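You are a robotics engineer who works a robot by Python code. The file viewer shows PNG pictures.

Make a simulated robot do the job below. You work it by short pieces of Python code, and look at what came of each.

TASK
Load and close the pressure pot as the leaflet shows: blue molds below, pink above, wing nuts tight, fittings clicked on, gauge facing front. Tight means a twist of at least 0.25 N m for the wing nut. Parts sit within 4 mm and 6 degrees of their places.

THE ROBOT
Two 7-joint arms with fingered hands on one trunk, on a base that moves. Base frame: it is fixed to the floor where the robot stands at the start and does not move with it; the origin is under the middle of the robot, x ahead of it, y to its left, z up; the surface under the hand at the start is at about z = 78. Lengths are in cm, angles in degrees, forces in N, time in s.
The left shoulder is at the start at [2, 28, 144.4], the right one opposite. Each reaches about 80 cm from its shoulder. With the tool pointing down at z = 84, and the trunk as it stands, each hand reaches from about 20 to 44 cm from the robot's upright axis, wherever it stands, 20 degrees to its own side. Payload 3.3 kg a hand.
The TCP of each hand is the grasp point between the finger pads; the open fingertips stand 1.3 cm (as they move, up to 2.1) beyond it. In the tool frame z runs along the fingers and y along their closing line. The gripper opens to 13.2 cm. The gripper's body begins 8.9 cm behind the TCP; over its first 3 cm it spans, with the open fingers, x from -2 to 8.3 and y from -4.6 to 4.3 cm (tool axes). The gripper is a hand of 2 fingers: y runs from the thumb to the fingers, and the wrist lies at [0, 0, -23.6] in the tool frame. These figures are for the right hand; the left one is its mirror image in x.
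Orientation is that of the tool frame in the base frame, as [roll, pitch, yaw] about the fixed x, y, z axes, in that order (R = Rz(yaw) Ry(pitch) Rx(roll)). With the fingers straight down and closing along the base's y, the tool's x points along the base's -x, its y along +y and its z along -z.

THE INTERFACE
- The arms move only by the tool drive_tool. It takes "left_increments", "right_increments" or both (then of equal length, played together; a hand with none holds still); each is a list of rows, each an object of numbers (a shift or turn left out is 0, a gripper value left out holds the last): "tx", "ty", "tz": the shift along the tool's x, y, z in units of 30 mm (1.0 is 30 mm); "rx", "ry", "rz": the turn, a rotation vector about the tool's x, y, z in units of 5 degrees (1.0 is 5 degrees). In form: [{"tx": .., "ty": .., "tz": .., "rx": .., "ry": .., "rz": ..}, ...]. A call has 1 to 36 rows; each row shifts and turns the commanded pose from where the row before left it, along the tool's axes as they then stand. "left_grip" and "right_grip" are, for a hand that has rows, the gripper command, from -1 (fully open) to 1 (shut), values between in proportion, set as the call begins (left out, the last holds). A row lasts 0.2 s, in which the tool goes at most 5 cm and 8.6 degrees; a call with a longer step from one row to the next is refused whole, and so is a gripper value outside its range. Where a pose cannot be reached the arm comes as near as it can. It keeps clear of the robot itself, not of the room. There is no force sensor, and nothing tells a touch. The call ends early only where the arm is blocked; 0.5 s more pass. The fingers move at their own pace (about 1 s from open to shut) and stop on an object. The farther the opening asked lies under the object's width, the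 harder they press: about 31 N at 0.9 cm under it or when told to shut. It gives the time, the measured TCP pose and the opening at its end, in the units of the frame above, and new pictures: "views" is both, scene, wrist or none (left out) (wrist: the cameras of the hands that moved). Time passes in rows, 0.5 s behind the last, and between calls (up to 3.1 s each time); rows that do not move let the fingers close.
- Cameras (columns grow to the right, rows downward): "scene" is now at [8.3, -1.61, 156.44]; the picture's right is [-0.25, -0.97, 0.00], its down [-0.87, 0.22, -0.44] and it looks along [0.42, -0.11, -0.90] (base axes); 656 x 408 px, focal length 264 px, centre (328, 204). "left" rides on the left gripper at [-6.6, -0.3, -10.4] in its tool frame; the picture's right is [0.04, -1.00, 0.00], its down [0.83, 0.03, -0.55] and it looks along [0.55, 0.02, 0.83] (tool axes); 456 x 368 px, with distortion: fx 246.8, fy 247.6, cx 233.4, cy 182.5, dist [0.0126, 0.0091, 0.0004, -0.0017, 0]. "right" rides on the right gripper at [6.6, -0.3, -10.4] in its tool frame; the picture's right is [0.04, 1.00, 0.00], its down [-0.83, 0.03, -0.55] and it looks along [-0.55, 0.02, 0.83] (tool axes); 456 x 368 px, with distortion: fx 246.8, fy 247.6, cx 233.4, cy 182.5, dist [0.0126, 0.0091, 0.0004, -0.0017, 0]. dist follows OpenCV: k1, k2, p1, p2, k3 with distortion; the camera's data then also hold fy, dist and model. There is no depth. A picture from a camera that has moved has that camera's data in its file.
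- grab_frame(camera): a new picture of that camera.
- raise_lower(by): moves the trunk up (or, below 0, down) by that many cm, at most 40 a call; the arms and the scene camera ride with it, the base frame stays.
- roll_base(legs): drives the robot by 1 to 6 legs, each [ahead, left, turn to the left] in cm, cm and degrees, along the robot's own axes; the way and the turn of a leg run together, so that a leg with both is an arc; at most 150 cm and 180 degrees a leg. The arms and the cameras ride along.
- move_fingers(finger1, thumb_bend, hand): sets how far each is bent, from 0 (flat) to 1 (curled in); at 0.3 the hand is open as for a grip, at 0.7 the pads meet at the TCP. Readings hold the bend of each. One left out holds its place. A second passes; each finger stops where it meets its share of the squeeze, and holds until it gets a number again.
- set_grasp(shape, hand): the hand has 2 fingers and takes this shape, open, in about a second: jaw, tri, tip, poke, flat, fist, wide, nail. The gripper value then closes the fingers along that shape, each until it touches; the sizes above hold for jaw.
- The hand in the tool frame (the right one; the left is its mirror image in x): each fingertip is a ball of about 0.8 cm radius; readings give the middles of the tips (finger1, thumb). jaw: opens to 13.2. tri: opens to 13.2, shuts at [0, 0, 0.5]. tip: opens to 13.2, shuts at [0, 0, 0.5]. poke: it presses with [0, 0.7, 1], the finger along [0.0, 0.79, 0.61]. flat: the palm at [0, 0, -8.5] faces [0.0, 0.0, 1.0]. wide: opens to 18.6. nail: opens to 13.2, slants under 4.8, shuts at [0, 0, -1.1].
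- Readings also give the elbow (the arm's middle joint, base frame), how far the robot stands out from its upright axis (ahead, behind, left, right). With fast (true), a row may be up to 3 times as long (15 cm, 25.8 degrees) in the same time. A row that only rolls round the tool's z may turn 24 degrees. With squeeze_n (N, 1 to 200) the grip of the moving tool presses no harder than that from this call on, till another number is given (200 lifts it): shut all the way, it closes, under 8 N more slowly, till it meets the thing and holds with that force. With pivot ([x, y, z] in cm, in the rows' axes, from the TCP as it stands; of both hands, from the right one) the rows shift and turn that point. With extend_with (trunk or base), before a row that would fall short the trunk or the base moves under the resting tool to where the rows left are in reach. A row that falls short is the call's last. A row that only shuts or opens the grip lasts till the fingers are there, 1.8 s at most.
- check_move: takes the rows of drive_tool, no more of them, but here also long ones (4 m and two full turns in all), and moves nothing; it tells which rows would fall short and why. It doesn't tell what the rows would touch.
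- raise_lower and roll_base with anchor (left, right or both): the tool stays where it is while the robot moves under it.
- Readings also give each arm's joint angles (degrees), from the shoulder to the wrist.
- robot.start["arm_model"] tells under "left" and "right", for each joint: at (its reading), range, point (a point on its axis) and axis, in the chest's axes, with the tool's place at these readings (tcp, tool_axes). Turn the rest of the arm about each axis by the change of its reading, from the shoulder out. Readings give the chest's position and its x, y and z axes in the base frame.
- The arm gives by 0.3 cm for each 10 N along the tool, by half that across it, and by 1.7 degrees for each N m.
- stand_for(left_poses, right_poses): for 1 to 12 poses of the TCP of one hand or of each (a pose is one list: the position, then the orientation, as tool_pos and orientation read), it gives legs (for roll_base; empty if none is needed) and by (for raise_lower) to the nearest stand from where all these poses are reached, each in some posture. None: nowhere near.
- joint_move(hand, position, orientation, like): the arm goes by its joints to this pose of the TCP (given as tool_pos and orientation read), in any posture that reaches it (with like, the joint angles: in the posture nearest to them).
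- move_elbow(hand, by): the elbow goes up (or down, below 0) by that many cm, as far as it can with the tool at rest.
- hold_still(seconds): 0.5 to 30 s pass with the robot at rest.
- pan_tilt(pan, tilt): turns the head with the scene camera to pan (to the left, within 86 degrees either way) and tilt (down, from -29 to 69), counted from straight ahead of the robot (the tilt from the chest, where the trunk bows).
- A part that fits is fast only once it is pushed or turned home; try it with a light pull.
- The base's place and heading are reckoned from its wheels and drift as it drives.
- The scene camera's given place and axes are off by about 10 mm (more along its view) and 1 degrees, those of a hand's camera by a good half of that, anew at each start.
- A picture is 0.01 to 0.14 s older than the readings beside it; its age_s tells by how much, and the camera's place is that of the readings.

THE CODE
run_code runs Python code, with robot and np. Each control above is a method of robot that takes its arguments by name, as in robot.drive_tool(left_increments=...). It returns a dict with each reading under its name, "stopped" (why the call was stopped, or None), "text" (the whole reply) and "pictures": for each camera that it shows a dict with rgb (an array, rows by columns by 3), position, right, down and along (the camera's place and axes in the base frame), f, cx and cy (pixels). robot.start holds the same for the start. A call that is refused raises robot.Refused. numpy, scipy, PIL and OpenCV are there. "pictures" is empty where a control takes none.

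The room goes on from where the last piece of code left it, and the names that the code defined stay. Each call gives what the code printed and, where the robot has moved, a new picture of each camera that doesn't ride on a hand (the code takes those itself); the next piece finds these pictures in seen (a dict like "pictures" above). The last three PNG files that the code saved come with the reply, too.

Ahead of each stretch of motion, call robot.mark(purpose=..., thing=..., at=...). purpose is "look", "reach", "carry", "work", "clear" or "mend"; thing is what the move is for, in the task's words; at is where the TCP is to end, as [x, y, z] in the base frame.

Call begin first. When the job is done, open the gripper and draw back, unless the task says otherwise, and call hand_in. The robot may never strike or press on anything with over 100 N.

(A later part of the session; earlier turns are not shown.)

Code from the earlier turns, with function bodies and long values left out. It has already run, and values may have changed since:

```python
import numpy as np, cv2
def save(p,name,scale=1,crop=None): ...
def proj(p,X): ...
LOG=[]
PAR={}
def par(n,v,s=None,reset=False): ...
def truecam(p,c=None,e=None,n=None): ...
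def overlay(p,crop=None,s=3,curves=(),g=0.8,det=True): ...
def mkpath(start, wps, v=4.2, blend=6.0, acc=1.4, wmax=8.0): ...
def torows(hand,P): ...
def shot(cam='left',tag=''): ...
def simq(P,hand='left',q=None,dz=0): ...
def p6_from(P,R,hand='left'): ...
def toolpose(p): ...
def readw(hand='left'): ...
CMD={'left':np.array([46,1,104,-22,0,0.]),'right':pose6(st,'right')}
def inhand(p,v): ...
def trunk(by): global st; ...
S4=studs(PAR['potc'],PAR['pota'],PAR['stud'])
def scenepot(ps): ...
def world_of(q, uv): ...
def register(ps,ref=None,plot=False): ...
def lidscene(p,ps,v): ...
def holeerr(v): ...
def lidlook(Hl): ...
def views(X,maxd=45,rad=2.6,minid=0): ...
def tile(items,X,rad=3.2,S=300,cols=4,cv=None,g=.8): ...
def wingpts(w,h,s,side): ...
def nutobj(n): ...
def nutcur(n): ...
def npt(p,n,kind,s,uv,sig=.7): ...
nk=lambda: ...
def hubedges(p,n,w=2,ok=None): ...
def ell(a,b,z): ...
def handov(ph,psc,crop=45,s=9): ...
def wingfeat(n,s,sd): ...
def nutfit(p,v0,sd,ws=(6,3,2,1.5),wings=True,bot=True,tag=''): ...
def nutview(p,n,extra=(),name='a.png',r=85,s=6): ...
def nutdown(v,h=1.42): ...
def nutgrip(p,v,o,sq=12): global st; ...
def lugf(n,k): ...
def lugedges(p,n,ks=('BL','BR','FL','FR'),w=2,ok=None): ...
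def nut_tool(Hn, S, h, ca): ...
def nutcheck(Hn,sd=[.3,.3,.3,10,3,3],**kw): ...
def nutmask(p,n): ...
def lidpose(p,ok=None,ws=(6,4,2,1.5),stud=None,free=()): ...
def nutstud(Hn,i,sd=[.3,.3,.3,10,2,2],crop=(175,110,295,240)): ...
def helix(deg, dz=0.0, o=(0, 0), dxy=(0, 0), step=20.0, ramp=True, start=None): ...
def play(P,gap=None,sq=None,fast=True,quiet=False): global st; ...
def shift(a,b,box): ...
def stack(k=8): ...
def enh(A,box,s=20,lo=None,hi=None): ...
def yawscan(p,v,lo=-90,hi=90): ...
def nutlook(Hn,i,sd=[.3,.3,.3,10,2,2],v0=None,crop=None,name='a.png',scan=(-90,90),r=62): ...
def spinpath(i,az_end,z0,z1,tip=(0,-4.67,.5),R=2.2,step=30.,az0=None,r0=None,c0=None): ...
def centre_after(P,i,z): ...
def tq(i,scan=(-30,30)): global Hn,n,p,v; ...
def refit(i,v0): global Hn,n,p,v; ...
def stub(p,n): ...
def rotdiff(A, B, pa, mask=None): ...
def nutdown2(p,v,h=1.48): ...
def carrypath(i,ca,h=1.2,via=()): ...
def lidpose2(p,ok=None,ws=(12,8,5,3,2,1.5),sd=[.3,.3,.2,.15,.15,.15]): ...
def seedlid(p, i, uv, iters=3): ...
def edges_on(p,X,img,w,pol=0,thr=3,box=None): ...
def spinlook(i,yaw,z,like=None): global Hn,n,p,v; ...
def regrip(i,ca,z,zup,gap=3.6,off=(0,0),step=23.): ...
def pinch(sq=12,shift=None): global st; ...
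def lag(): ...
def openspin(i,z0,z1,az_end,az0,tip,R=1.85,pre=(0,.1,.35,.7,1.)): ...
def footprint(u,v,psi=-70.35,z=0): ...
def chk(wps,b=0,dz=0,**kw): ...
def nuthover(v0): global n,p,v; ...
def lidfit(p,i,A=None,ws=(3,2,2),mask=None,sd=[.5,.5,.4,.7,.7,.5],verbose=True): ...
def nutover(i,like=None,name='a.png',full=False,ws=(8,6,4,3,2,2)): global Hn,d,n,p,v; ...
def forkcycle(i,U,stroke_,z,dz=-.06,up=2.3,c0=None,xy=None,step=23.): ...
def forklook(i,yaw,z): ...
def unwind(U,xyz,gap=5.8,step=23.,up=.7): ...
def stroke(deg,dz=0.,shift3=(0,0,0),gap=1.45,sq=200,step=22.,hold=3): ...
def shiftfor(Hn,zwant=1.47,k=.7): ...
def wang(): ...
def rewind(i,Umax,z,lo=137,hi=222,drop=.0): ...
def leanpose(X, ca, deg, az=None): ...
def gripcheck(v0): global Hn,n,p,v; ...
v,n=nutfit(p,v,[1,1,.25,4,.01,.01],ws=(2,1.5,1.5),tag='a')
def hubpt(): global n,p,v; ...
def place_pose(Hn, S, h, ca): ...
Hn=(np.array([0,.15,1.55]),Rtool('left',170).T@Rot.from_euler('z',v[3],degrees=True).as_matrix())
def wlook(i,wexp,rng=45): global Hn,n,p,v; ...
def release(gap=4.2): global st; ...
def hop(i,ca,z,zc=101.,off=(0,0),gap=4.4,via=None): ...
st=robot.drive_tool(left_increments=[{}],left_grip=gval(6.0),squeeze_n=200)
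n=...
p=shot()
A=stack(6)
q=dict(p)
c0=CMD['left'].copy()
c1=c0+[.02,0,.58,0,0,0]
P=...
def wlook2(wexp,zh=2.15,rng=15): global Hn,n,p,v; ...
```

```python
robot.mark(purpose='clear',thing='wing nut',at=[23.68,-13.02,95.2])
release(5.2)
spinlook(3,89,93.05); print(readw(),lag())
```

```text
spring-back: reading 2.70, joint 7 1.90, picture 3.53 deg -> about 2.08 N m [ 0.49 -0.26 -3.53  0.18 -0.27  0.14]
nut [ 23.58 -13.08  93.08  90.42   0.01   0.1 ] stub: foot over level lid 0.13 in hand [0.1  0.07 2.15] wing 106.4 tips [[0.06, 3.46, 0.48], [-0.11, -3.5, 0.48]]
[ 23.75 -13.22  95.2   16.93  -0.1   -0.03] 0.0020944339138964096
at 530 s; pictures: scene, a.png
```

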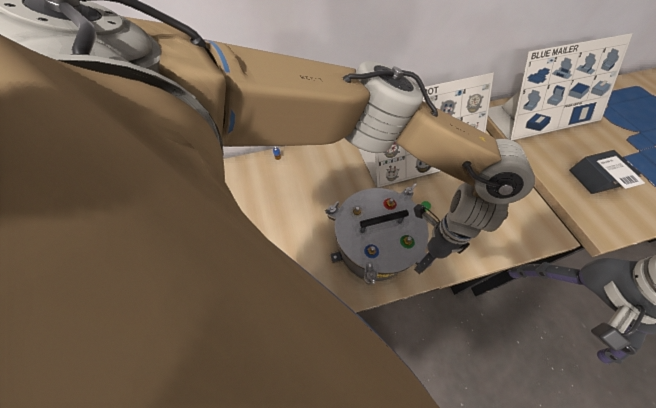

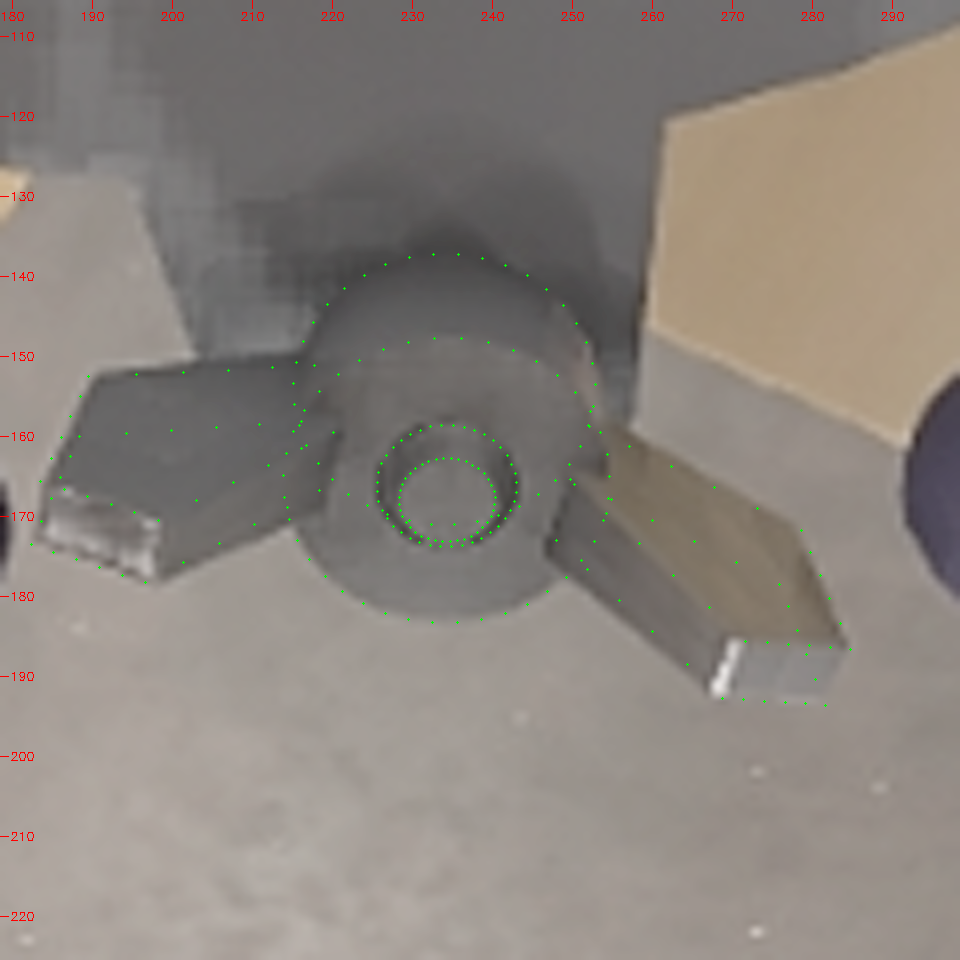

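```python
CMD['left']=np.r_[readw()[:3],CMD['left'][3],0,0] if False else CMD['left']
c=CMD['left'].copy(); print(c, readw())
ca=100.
e=np.r_[S4[1][:2],100.3,ca,0,0]
wps=[np.r_[c[:2],c[2]+2.6,c[3]+1,0,0],np.r_[c[:2]+.15*(e-c)[:2],100.3,c[3]+.2*(ca-c[3]),0,0],(e,2.5)]
P=mkpath(c,wps,v=4.2,blend=1.5,wmax=20); Q=simq(P); print(len(P)); print(np.round(np.c_[P[:,:4],Q[:,4:12]],1))
print(robot.check_move(left_increments=torows('left',P))['text'])
Q2=simq(helix(-200,start=e),q=Q[-1,4:11]); print(np.round(Q2[:,3:12],1))
```

```text
[ 23.68 -13.02  95.2   16.93   0.     0.  ] [ 23.75 -13.22  95.2   16.93  -0.1   -0.03]
12
[[ 23.7 -13.   95.2  16.9  66.   -0.1 -94.1  55.5 -72.7 -17.4 -27.6   0. ]
 [ 23.7 -13.   96.2  17.3  67.    0.6 -93.1  57.8 -74.5 -17.6 -25.6   0. ]
 [ 24.3 -13.3  98.3  21.5  68.7   2.5 -90.6  61.4 -78.1 -17.9 -19.7   0. ]
 [ 26.6 -14.3 100.1  34.   70.2   5.9 -87.5  62.9 -81.  -17.6  -9.1   0. ]
 [ 28.8 -15.3 100.3  43.8  70.5   8.1 -86.3  61.  -81.  -17.2  -3.6   0. ]
 [ 30.9 -16.2 100.3  52.7  70.5   9.8 -85.   58.2 -80.8 -17.    0.5   0. ]
 [ 33.  -17.1 100.3  61.6  70.6  11.1 -83.9  54.5 -80.4 -16.7   4.3   0. ]
 [ 35.1 -18.  100.3  70.5  70.8  11.9 -82.9  50.  -79.9 -16.1   7.7   0. ]
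 [ 37.2 -18.9 100.3  79.4  71.3  12.1 -82.2  44.2 -79.1 -15.3  10.5   0. ]
 [ 39.3 -19.8 100.3  88.3  72.   11.3 -81.9  36.4 -78.1 -13.8  12.4   0. ]
 [ 41.2 -20.7 100.3  96.3  73.1   8.9 -82.9  25.9 -76.6 -11.   12.6   0. ]
 [ 42.  -21.  100.3 100.   74.1   5.6 -86.4  16.7 -75.4  -6.3  11.6   0. ]]
every row is in reach
left fingertips at the last pose, as now bent (base frame): [[38.8, -21.6, 99.8], [45.6, -20.4, 99.8]]
[[ 100.    74.2    5.5  -86.5   16.6  -75.3   -6.2   11.5    0. ]
 [  90.    74.5    6.   -89.2   18.6  -75.    -4.     3.7    0. ]
 [  70.    75.3    7.   -94.7   22.6  -74.     0.3  -12.1    0. ]
 [  50.    76.4    7.8 -100.2   26.5  -72.5    4.5  -27.8    0. ]
 [  30.    77.7    8.6 -105.7   30.3  -70.4    8.6  -43.4    0. ]
 [  10.    79.1    9.1 -111.3   34.   -67.7   12.5  -58.9    0. ]
 [ -10.    80.8    9.5 -117.    37.5  -64.5   16.1  -74.4    0. ]
 [ -30.    82.5    9.6 -122.7   40.9  -60.7   19.6  -89.7    0. ]
 [ -50.    84.4    9.5 -128.4   44.1  -56.5   22.7 -104.8    0. ]
 [ -70.    86.2    9.2 -134.1   47.1  -51.7   25.5 -119.8    0. ]
 [ -90.    88.     8.5 -139.8   49.8  -46.5   28.  -134.7    0. ]
 [-100.    88.9    8.1 -142.6   51.   -43.7   29.1 -142.2    0. ]]
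at 530 s; pictures: scene
```

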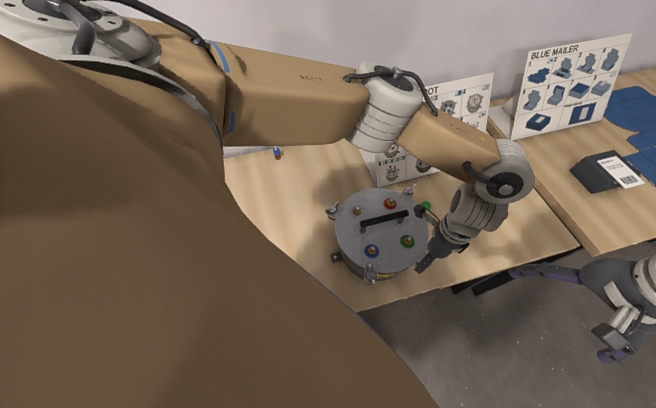

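```python
ca=96.
e=np.r_[S4[1][:2],102.4,ca,0,0]
wps=[np.r_[c[:2],c[2]+2.6,c[3]+1,0,0],np.r_[c[:2]+.15*(e-c)[:2],100.8,c[3]+.2*(ca-c[3]),0,0],(e,2.5)]
P=mkpath(c,wps,v=4.2,blend=1.5,wmax=20); print(robot.check_move(left_increments=torows('left',P))['text'])
robot.mark(purpose='reach',thing='wing nut',at=[42.05,-21.04,95.2])
play(P,gap=3.6,sq=200); pBRhi=shot()
trunk(-5.6)
spinlook(1,117,93.05); print(readw(),lag())
```

```text
every row is in reach
left fingertips at the last pose, as now bent (base frame): [[38.7, -21.4, 102.0], [45.6, -20.7, 101.9]]
rows 11 t 3.5 stopped None gap 3.63 q7 25.2 read-cmd [ 0.04 -0.18  0.    0.03 -0.51  0.05]
t=534.8 left [ 42.19 -20.96  96.94  96.    -0.32   0.17] gap 3.63 tips [[0.02, 2.62, 0.55], [-0.04, -2.63, 0.49]] q [76.3, 13.7, -85.3, 36.3, -79.4, -9.0, 18.9] elbow [45.42, -1.11, 131.63] chest z 138.35 
   trunk moved -5.900000000000006 chest [9.27, 23.49, 138.35] [[0.1441, -0.9896, -0.0061], [0.9896, 0.1441, -0.0007], [0.0016, -0.0059, 1.0]] read-cmd [ 0.12  0.    0.14  0.03 -0.32  0.17] right [5.5, -16.63, 106.6]
nut [ 42.07 -20.89  93.2  101.29   1.53   0.18] stub: foot over level lid 0.17 in hand [-0.25  0.02  3.8 ] wing 174.8 tips [[0.02, 2.62, 0.55], [-0.04, -2.63, 0.49]]
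[ 42.17 -21.04  96.94  96.03  -0.32   0.17] 0.028920579398572954
at 535 s; pictures: scene, a.png
```

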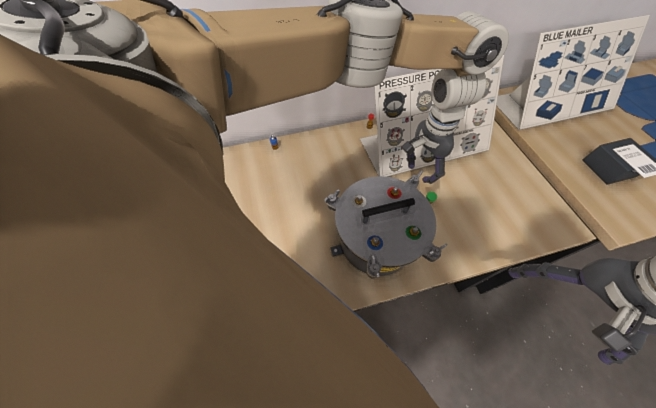

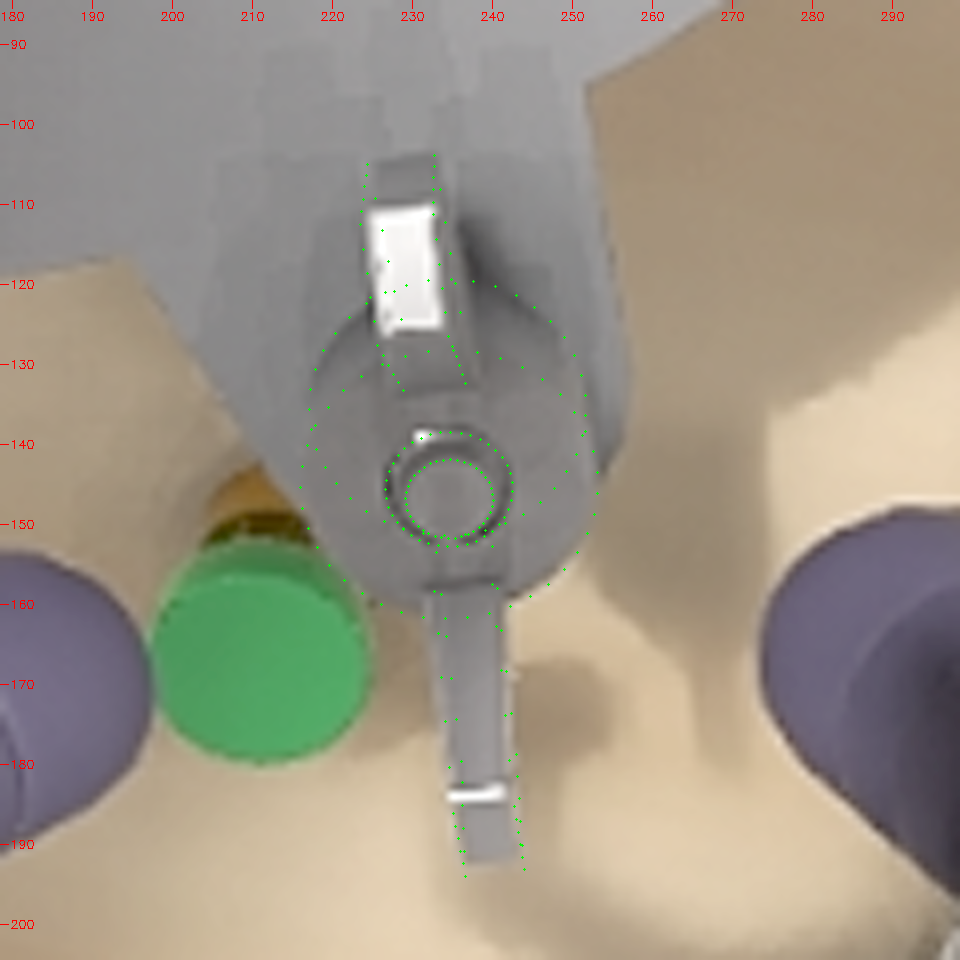

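```python
robot.mark(purpose='work',thing='wing nut',at=[42.03,-20.9,95.15])
c0=CMD['left'].copy(); e=np.array([42.02,-20.90,95.12,c0[3],0,0])
fs=[0,.3,.75,1,1,1,1,1]; da=[0,-2,-8,-20,-35,-48,-57,-62]
P=np.array([c0+(e-c0)*f+[0,0,0,a,0,0] for f,a in zip(fs,da)])
play(P,gap=2.0,sq=200); wlook2(117,rng=12)
```

```text
rows 7 t 1.8 stopped None gap 2.02 q7 -35.4 read-cmd [-0.06 -0.06  0.06  0.43 -0.19 -0.25]
(np.float64(100.44527366493668), np.float64(4.072552131832813), (np.float64(2.000048379893523), np.float64(86.94527366493668)))
yaw 100.9 w 113.6 in hand [-0.    0.1   2.23] lag 0.43 q7 -35.4 gap 2.02 tips [[0.01, 2.07, 0.61], [0.0, -2.02, 0.51]] read-cmd [-0.06 -0.06  0.06  0.43 -0.19 -0.25]
at 537 s; pictures: scene, a.png
```

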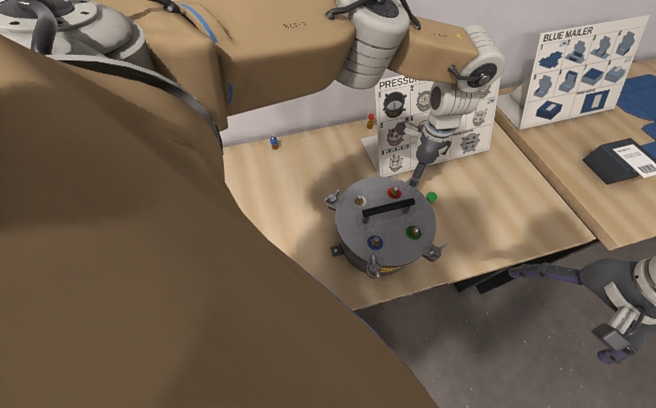

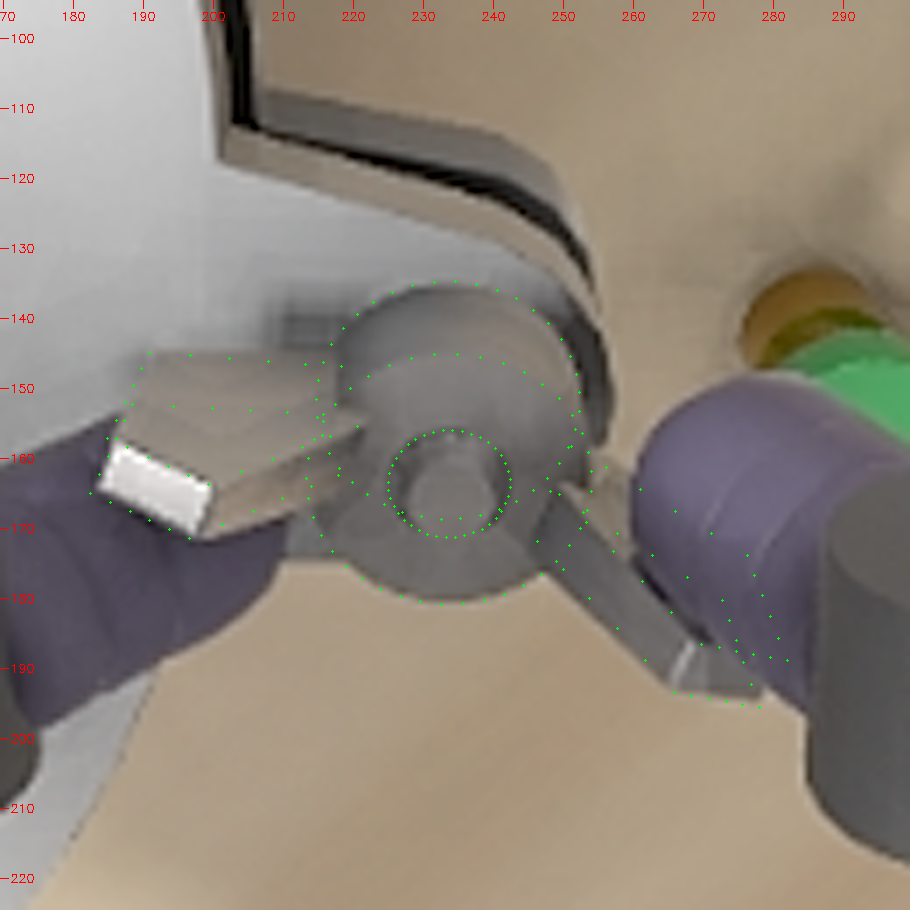

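```python
play(helix(-4,0,step=4,ramp=False)); wlook2(111,rng=8)
```

```text
rows 1 t 0.9 stopped None gap 2.18 q7 -38.4 read-cmd [-0.06 -0.05  0.03  1.33  0.    0.  ]
(np.float64(99.71204606078079), np.float64(3.478789502922084), None)
yaw 100.1 w 111.1 in hand [0.01 0.08 2.2 ] lag 1.33 q7 -38.4 gap 2.18 tips [[0.01, 2.07, 0.61], [0.0, -2.02, 0.51]] read-cmd [-0.06 -0.05  0.03  1.33  0.    0.  ]
at 537 s; pictures: scene, a.png
```

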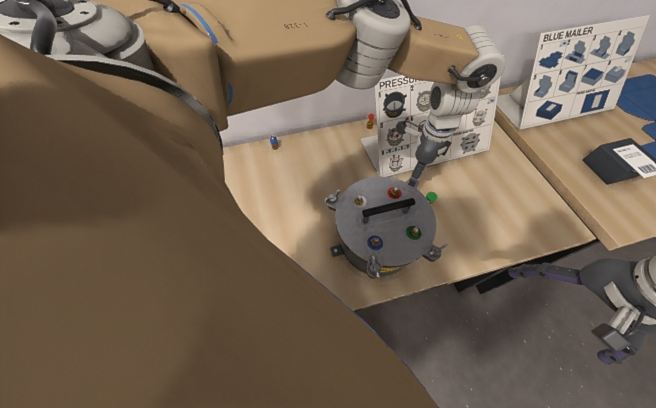

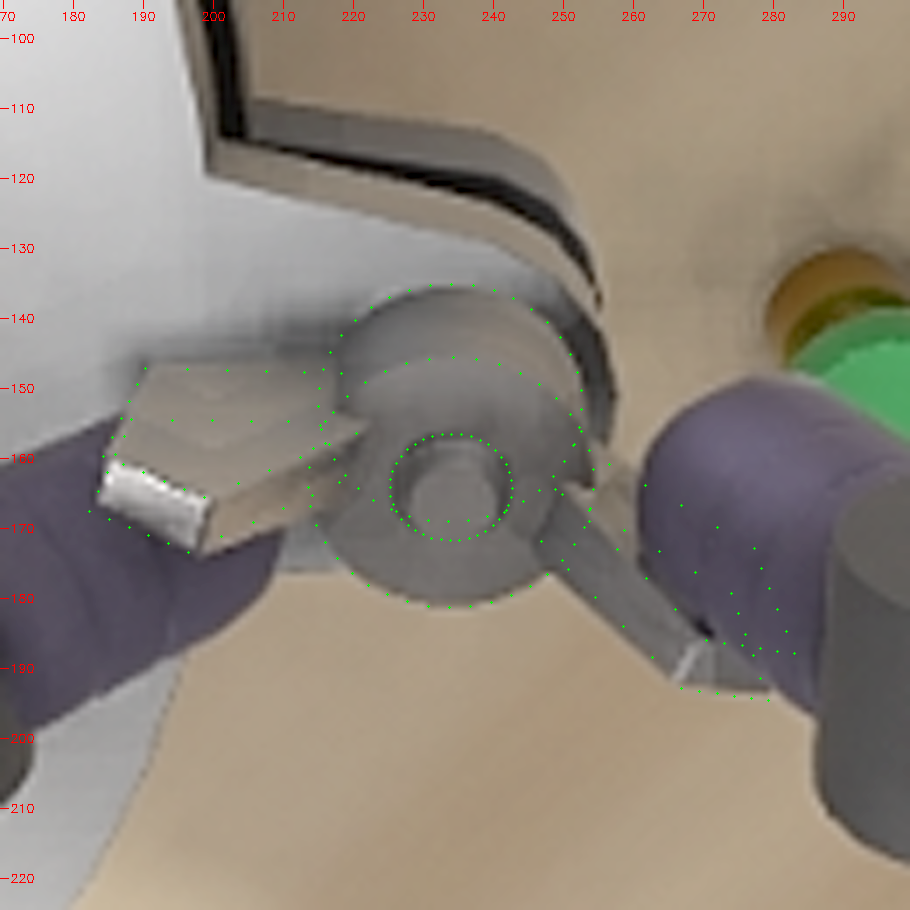

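```python
robot.mark(purpose='clear',thing='wing nut',at=[42.03,-20.9,95.15])
release(5.0)
spinlook(1,101,93.05); print(readw(),lag())
p=shot(); A=stack(4); q=dict(p); q['rgb']=A.astype(np.uint8); save(overlay(q,None,2,g=.8,det=False),'b.png')
```

```text
spring-back: reading 1.50, joint 7 1.00, picture 1.29 deg -> about 0.76 N m [-0.08  0.   -1.29 -0.11 -0.05 -0.07]
nut [ 42.2  -20.86  92.99 100.89  -0.67  -0.32] stub: foot over level lid 0.11 in hand [-0.08  0.04  2.2 ] wing 109.0 tips [[-0.01, 3.47, 0.53], [-0.05, -3.4, 0.48]]
[ 41.93 -20.82  95.1   29.83   0.09   0.05] -0.17055582009791692
at 539 s; pictures: scene, a.png, b.png
```

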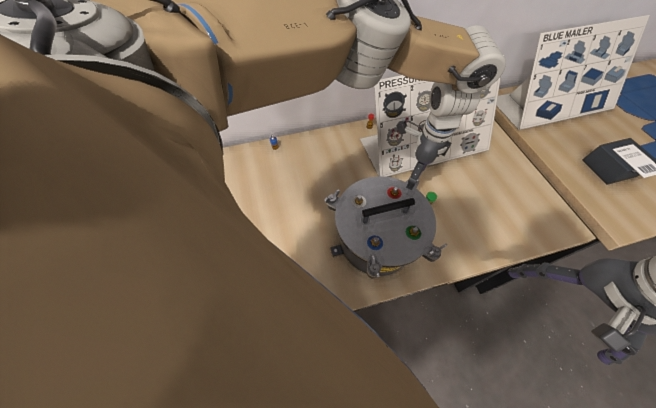

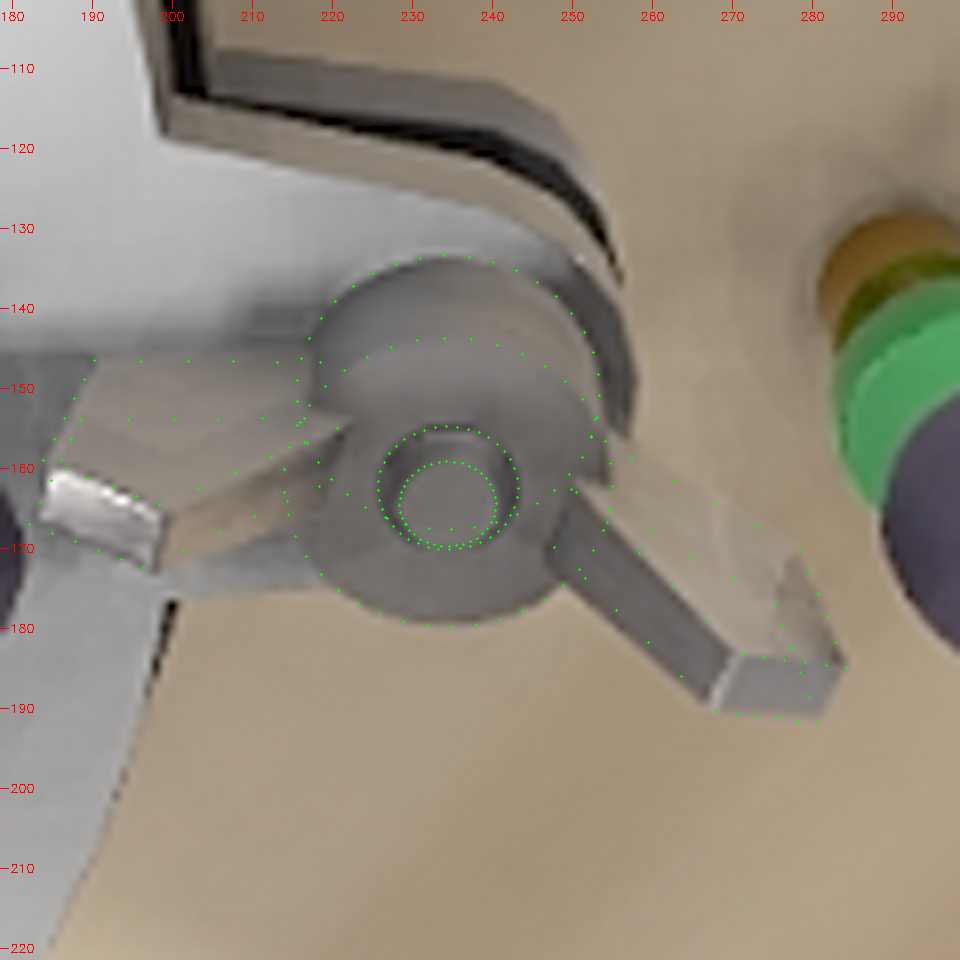

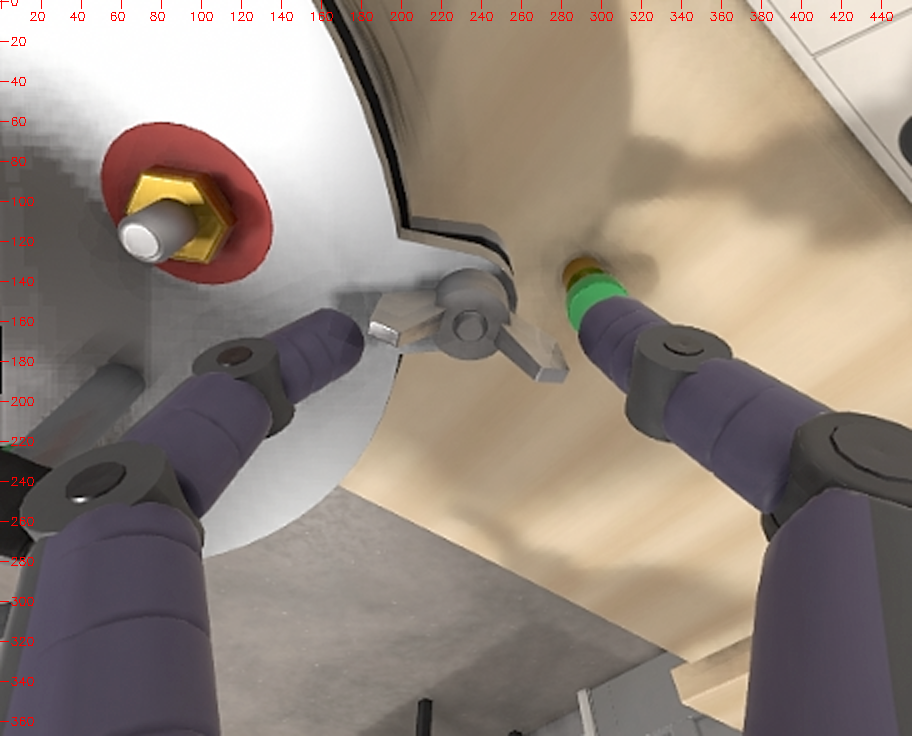

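```python
c=CMD['left'].copy(); ca=80.
e=np.r_[S4[0][:2],96.7,ca,0,0]; d=(e-c)[:2]
wps=[np.r_[c[:2],c[2]+2.4,c[3]+1,0,0],np.r_[c[:2]+.15*d,98.8,c[3]+.2*(ca-c[3]),0,0],np.r_[c[:2]+.88*d,98.8,c[3]+.92*(ca-c[3]),0,0],(e,1.6)]
P=mkpath(c,wps,v=4.2,blend=1.5,wmax=20); Q=simq(P); print(np.round(np.c_[P[:,:4],Q[:,4:12]],1))
r=robot.check_move(left_increments=torows('left',P))['text']; print(r); assert 'every row' in r
robot.mark(purpose='reach',thing='wing nut',at=[46.5,1.32,95.15])
play(P,gap=3.6,sq=200)
spinlook(0,93.5,93.05); print(readw(),lag())
```

```text
[[  42.   -20.9   95.1   30.    78.6    9.8 -105.8   33.4  -70.6    8.1  -41.6    0. ]
 [  42.   -20.9   96.3   30.5   80.    11.4 -104.2   36.8  -72.2    6.7  -40.     0. ]
 [  42.3  -19.4   98.1   35.1   81.5   18.6  -99.3   51.3  -75.5    1.1  -29.7    0. ]
 [  43.1  -15.7   98.8   44.1   80.4   28.5  -94.6   70.4  -78.4   -4.9  -12.4    0. ]
 [  43.9  -11.6   98.8   53.2   78.3   36.6  -92.1   85.7  -80.1   -8.7    3.4    0. ]
 [  44.7   -7.6   98.8   62.2   76.5   43.7  -91.1   98.7  -81.   -11.3   18.     0. ]
 [  45.5   -3.6   98.8   70.9   75.1   50.1  -91.3  109.7  -81.   -13.3   31.3    0. ]
 [  46.1   -0.9   98.3   76.6   73.2   54.3  -91.6  115.9  -80.3  -15.5   38.8    0. ]
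 [  46.3    0.5   97.4   78.8   71.2   56.1  -92.3  117.7  -78.6  -17.6   40.5    0. ]
 [  46.5    1.3   96.7   80.    69.8   57.1  -92.8  118.6  -77.4  -19.    41.3    0. ]]
every row is in reach
left fingertips at the last pose, as now bent (base frame): [[43.2, 1.9, 96.2], [49.9, 0.7, 96.2]]
rows 9 t 2.9 stopped None gap 3.65 q7 44.2 read-cmd [ 0.01 -0.12  0.04  0.03  0.08 -0.12]
nut [ 46.51   1.34  93.17 102.51   1.34   0.49] stub: foot over level lid 0.16 in hand [-0.13  0.05  3.7 ] wing 157.3 tips [[0.04, 2.53, 0.48], [-0.07, -2.57, 0.51]]
[46.51  1.2  96.74 80.03  0.08 -0.12] 0.029356913395133688
at 542 s; pictures: scene, a.png
```

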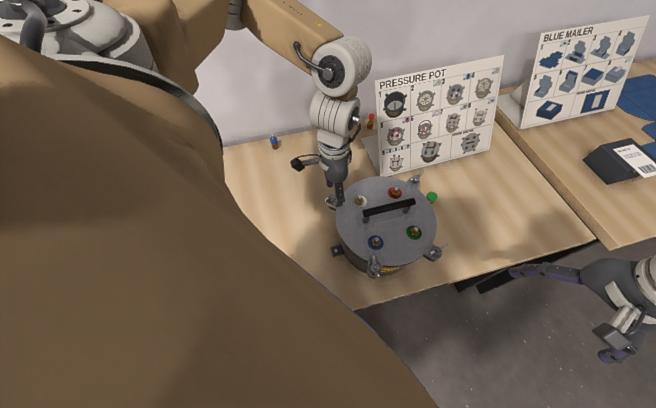

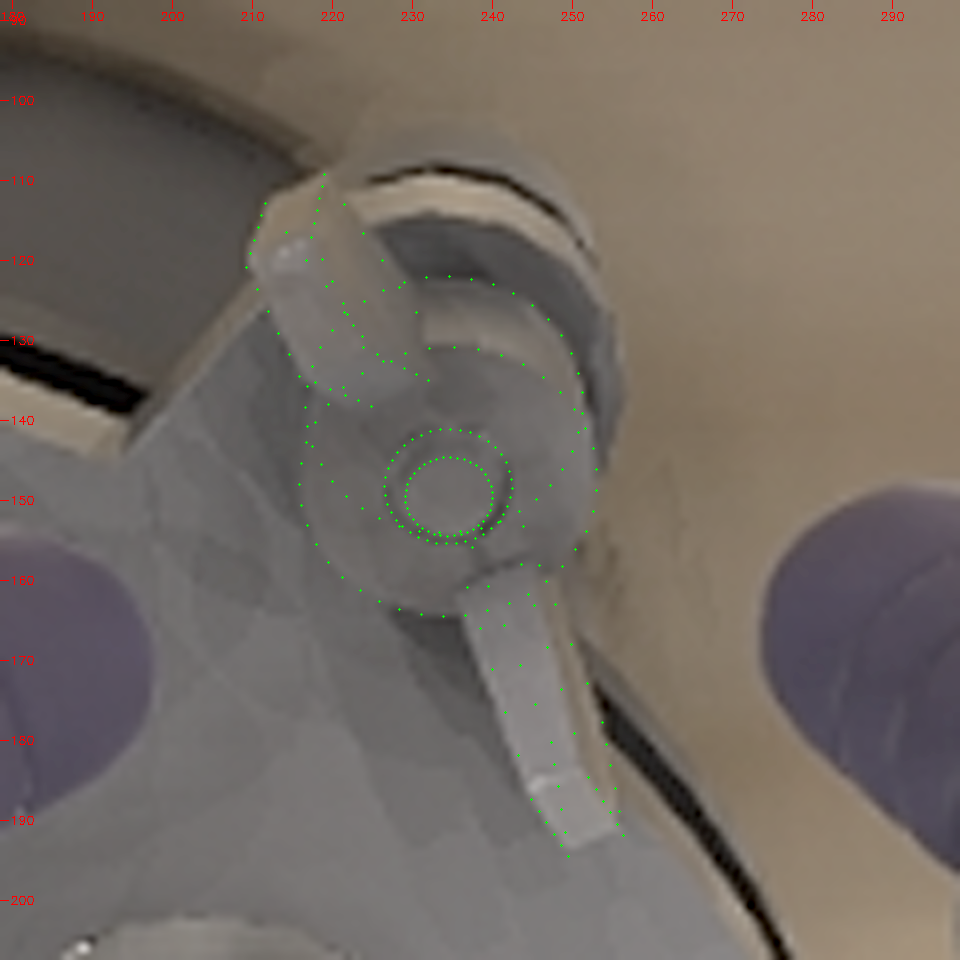

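```python
robot.mark(purpose='work',thing='wing nut',at=[46.5,1.4,95.15])
c0=CMD['left'].copy(); e=np.array([46.5,1.38,95.12,c0[3],0,0])
fs=[0,.3,.75,1,1,1,1]; da=[0,-2,-8,-19,-31,-41,-46]
P=np.array([c0+(e-c0)*f+[0,0,0,a,0,0] for f,a in zip(fs,da)])
play(P,gap=2.0,sq=200); wlook2(115,rng=12)
```

```text
rows 6 t 1.6 stopped None gap 2.12 q7 -3.6 read-cmd [ 0.04 -0.18 -0.09  0.63  0.16  0.11]
(np.float64(101.11071562840982), np.float64(3.580771853675576), (np.float64(2.5390135270909475), np.float64(87.61071562840982)))
yaw 101.3 w 113.3 in hand [0.05 0.03 2.15] lag 0.63 q7 -3.6 gap 2.12 tips [[0.02, 1.92, 0.46], [0.01, -1.83, 0.48]] read-cmd [ 0.04 -0.18 -0.09  0.63  0.16  0.11]
at 543 s; pictures: scene, a.png
```

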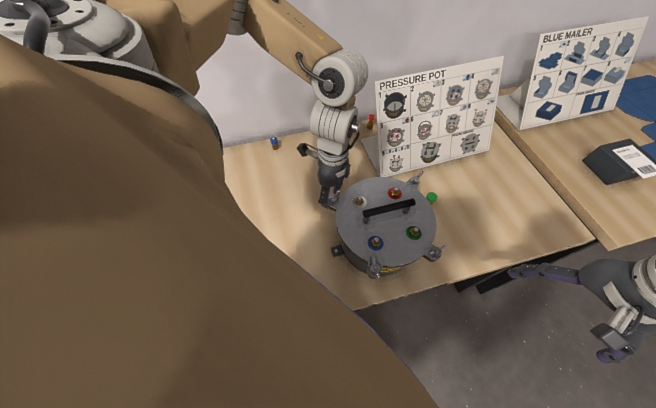

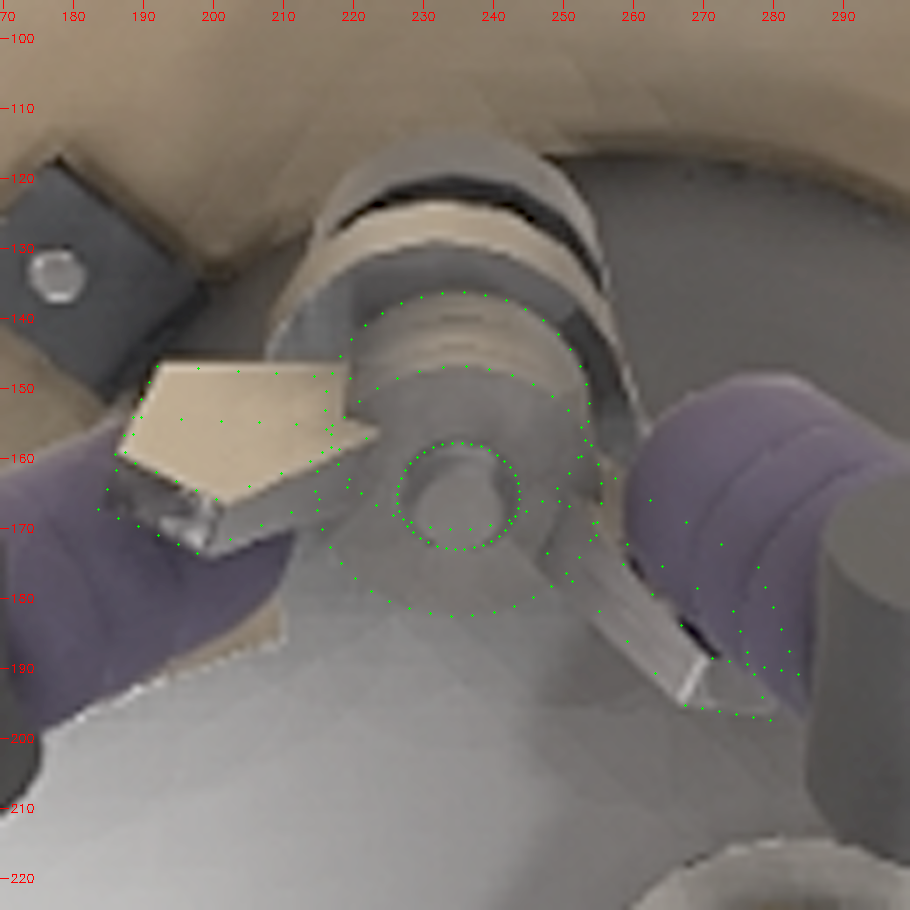

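```python
play(helix(-4,0,step=4,ramp=False)); wlook2(111,rng=8)
```

```text
rows 1 t 0.6 stopped None gap 2.11 q7 -6.8 read-cmd [ 0.03 -0.17 -0.09  1.13  0.    0.  ]
(np.float64(98.00414565590083), np.float64(3.4884288531539136), None)
yaw 98.0 w 113.0 in hand [0.04 0.01 2.11] lag 1.13 q7 -6.8 gap 2.11 tips [[0.02, 1.92, 0.46], [-0.06, -1.98, 0.54]] read-cmd [ 0.03 -0.17 -0.09  1.13  0.    0.  ]
at 544 s; pictures: scene, a.png
```

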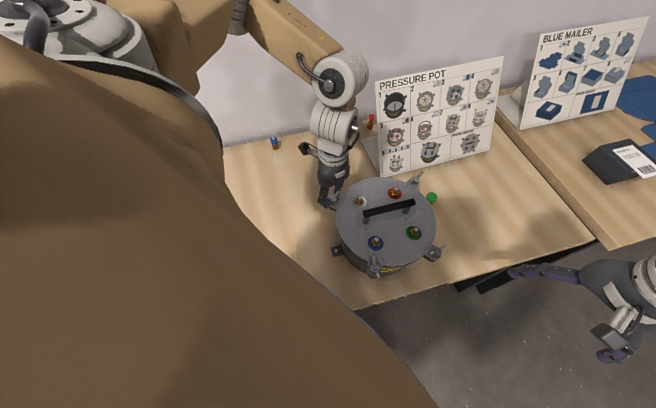

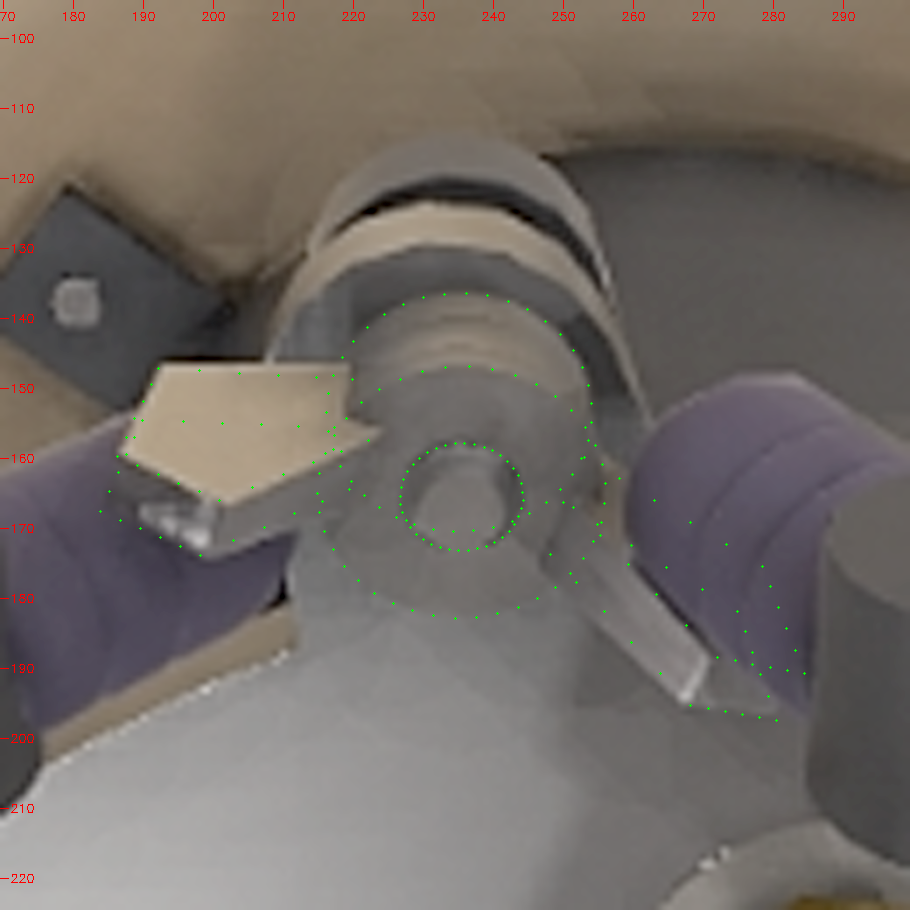

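```python
for k in range(3):
    play(helix(-8,0,step=4,ramp=False),quiet=True); wlook2(112,rng=8)
    if lag()>1.7 or wang()<110.5: break
```

```text
(np.float64(90.56617496247057), np.float64(3.5074834977215374), None)
yaw 90.2 w 112.8 in hand [0.06 0.03 2.16] lag 1.13 q7 -15.2 gap 2.07 tips [[0.01, 1.87, 0.61], [-0.06, -1.98, 0.54]] read-cmd [ 0.04 -0.18 -0.08  1.13 -0.06  0.41]
(np.float64(82.44321045310666), np.float64(3.3937731243653833), None)
yaw 82.5 w 112.4 in hand [0.03 0.05 2.11] lag 1.13 q7 -23.2 gap 2.11 tips [[0.01, 1.87, 0.61], [-0.03, -1.92, 0.4]] read-cmd [ 0.05 -0.2  -0.09  1.13 -0.15  0.17]
(np.float64(75.02081282738824), np.float64(3.4738828231467167), None)
yaw 76.0 w 111.5 in hand [0.02 0.04 2.06] lag 1.43 q7 -30.2 gap 2.13 tips [[0.01, 1.87, 0.61], [0.04, -1.95, 0.51]] read-cmd [ 0.04 -0.18 -0.09  1.43  0.12 -0.19]
at 546 s; pictures: scene, a.png
```

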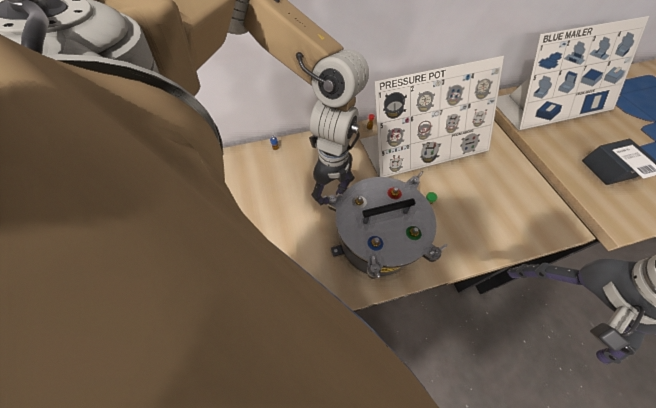

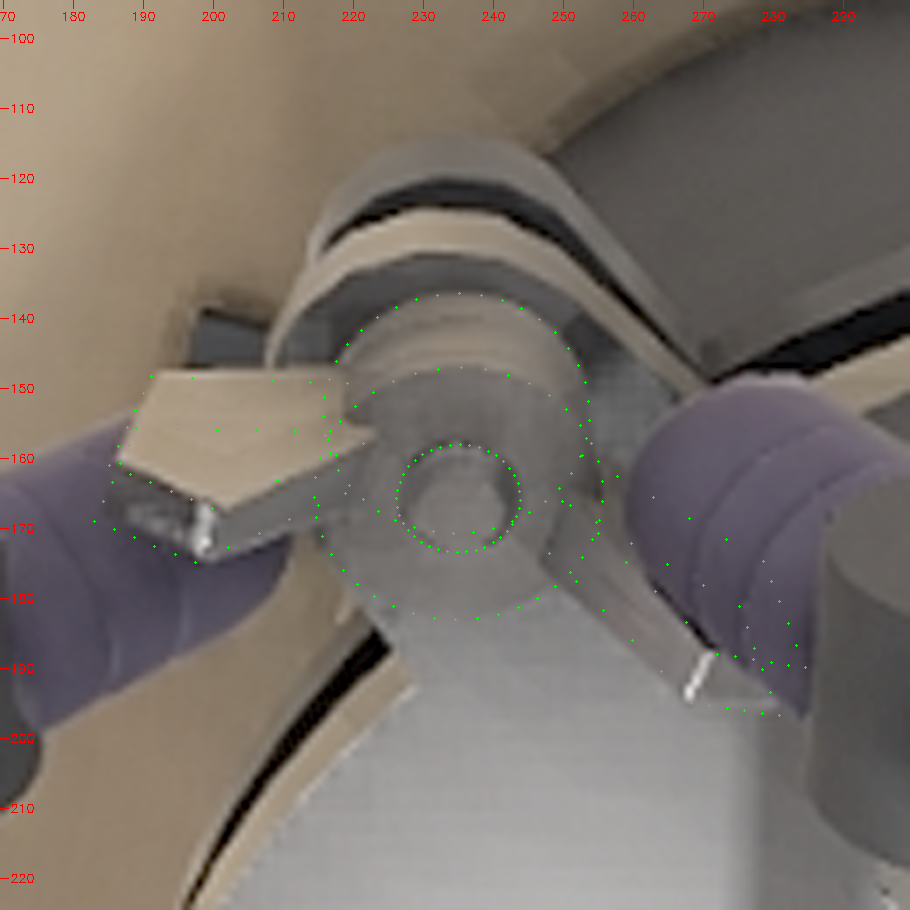

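```python
robot.mark(purpose='clear',thing='wing nut',at=[46.5,1.4,95.15])
release(5.0)
spinlook(0,76,93.05); print(readw(),lag())
p=shot(); pBLend=p; A=stack(4); q=dict(p); q['rgb']=A.astype(np.uint8); save(overlay(q,None,2,g=.8,det=False),'b.png')
```

```text
spring-back: reading 1.30, joint 7 1.40, picture 1.15 deg -> about 0.68 N m [-0.12 -0.04 -1.15  0.04  0.11 -0.  ]
nut [46.63  1.32 93.14 75.81  1.56  0.98] stub: foot over level lid 0.15 in hand [-0.    0.04  1.95] wing 110.2 tips [[-0.02, 3.39, 0.5], [0.01, -3.42, 0.51]]
[46.55  1.22 95.02  6.13  0.12 -0.19] 0.12961871304881356
at 547 s; pictures: scene, a.png, b.png
```

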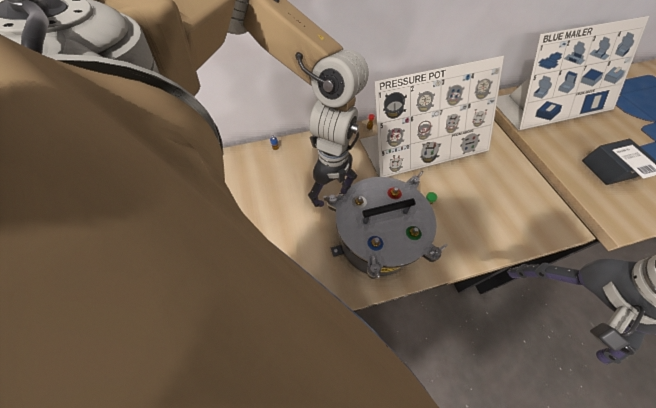

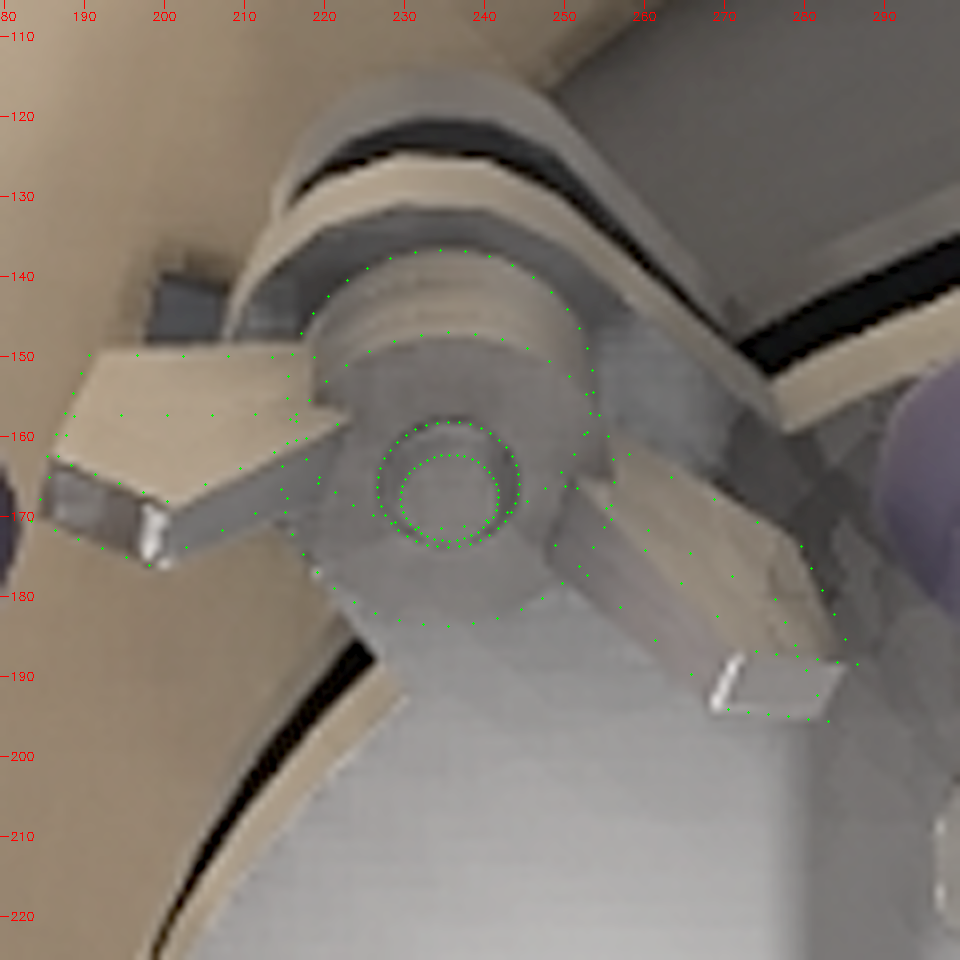

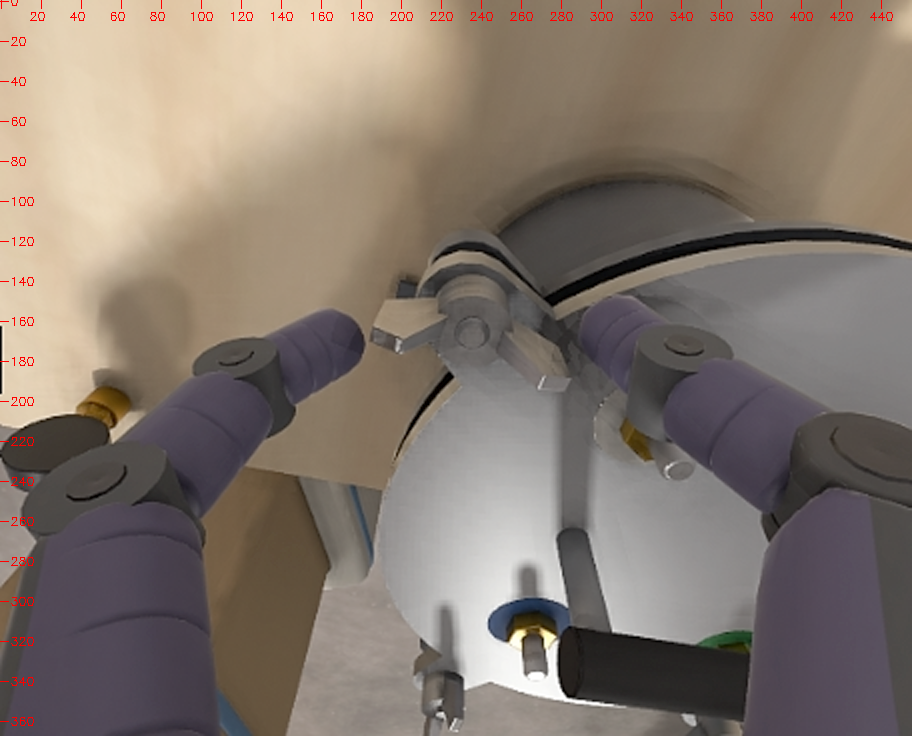

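```python
from PIL import Image, ImageDraw
def sheet(X,ids,rad=5.,size=300,cols=4,name='a.png',curves=(),g=.75):
    ims=[]
    for i in ids:
        pp=LOG[i]; q=truecam(pp); u=proj(q,np.array(X,float)); d=(np.array(X)-q['position'])@q['along']; r=rad*q['f']/d if 'f' in q else 40
        s=size/(2*r); M=np.array([[s,0,size/2-s*u[0]],[0,s,size/2-s*u[1]]]); A=pp['rgb'].astype(float)/255
        im=cv2.warpAffine((255*A**g).astype(np.uint8),M,(size,size),flags=cv2.INTER_CUBIC)
        for c in curves:
            U=proj(q,np.array(c))@M[:,:2].T+M[:,2]
            for a in U:
                if 0<=a[0]<size and 0<=a[1]<size: im[int(a[1]),int(a[0])]=(0,255,0)
        cv2.putText(im,'%d %s d%.0f'%(i,pp['cam'][0],d),(3,14),cv2.FONT_HERSHEY_SIMPLEX,.45,(255,0,0),1); ims.append(im)
    while len(ims)%cols: ims.append(np.zeros((size,size,3),np.uint8))
    Image.fromarray(np.vstack([np.hstack(ims[k:k+cols]) for k in range(0,len(ims),cols)])).save(name)
XG=np.array([31,23,82.])
V=views(XG,60); print([(round(d),i,tuple(np.round(u))) for d,i,u in V])
sc=[pp['id'] for pp in LOG if pp['cam']=='scene']; print(sc)
sheet(XG,[i for d,i,u in V[:16]])
```

```text
[(18, 15, (np.float64(224.0), np.float64(321.0))), (18, 16, (np.float64(224.0), np.float64(323.0))), (34, 200, (np.float64(392.0), np.float64(207.0))), (37, 271, (np.float64(11.0), np.float64(195.0))), (37, 227, (np.float64(447.0), np.float64(201.0))), (37, 234, (np.float64(440.0), np.float64(207.0))), (38, 222, (np.float64(436.0), np.float64(210.0))), (38, 224, (np.float64(429.0), np.float64(216.0))), (38, 272, (np.float64(38.0), np.float64(215.0))), (38, 273, (np.float64(38.0), np.float64(215.0))), (38, 274, (np.float64(44.0), np.float64(219.0))), (38, 275, (np.float64(44.0), np.float64(219.0))), (38, 233, (np.float64(400.0), np.float64(236.0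))), (40, 19, (np.float64(159.0), np.float64(262.0))), (42, 124, (np.float64(333.0), np.float64(318.0))), (42, 122, (np.float64(333.0), np.float64(318.0))), (42, 120, (np.float64(333.0), np.float64(317.0))), (42, 118, (np.float64(327.0), np.float64(307.0))), (43, 127, (np.float64(339.0), np.float64(312.0))), (43, 126, (np.float64(340.0), np.float64(312.0))), (48, 247, (np.float64(312.0), np.float64(311.0))), (48, 243, (np.float64(155.0), np.float64(314.0))), (55, 157, (np.float64(438.0), np.float64(302.0))), (55, 155, (np.float64(426.0), np.float64(309.0))), (56, 167, (np.float64(289.0), np.float64(341.0))), (56, 166, (np.float64(206.0), np.float64(343.0))), (57, 4, (np.float64(233.0), np.float64(238.0)))]
[0, 3, 7, 13, 22, 41, 43, 45, 82, 84, 89, 91, 97, 99, 101, 103, 106, 108, 110, 112, 114, 117, 119, 121, 123, 125, 128, 130, 135, 137, 139, 141, 186]
at 547 s; pictures: a.png
```

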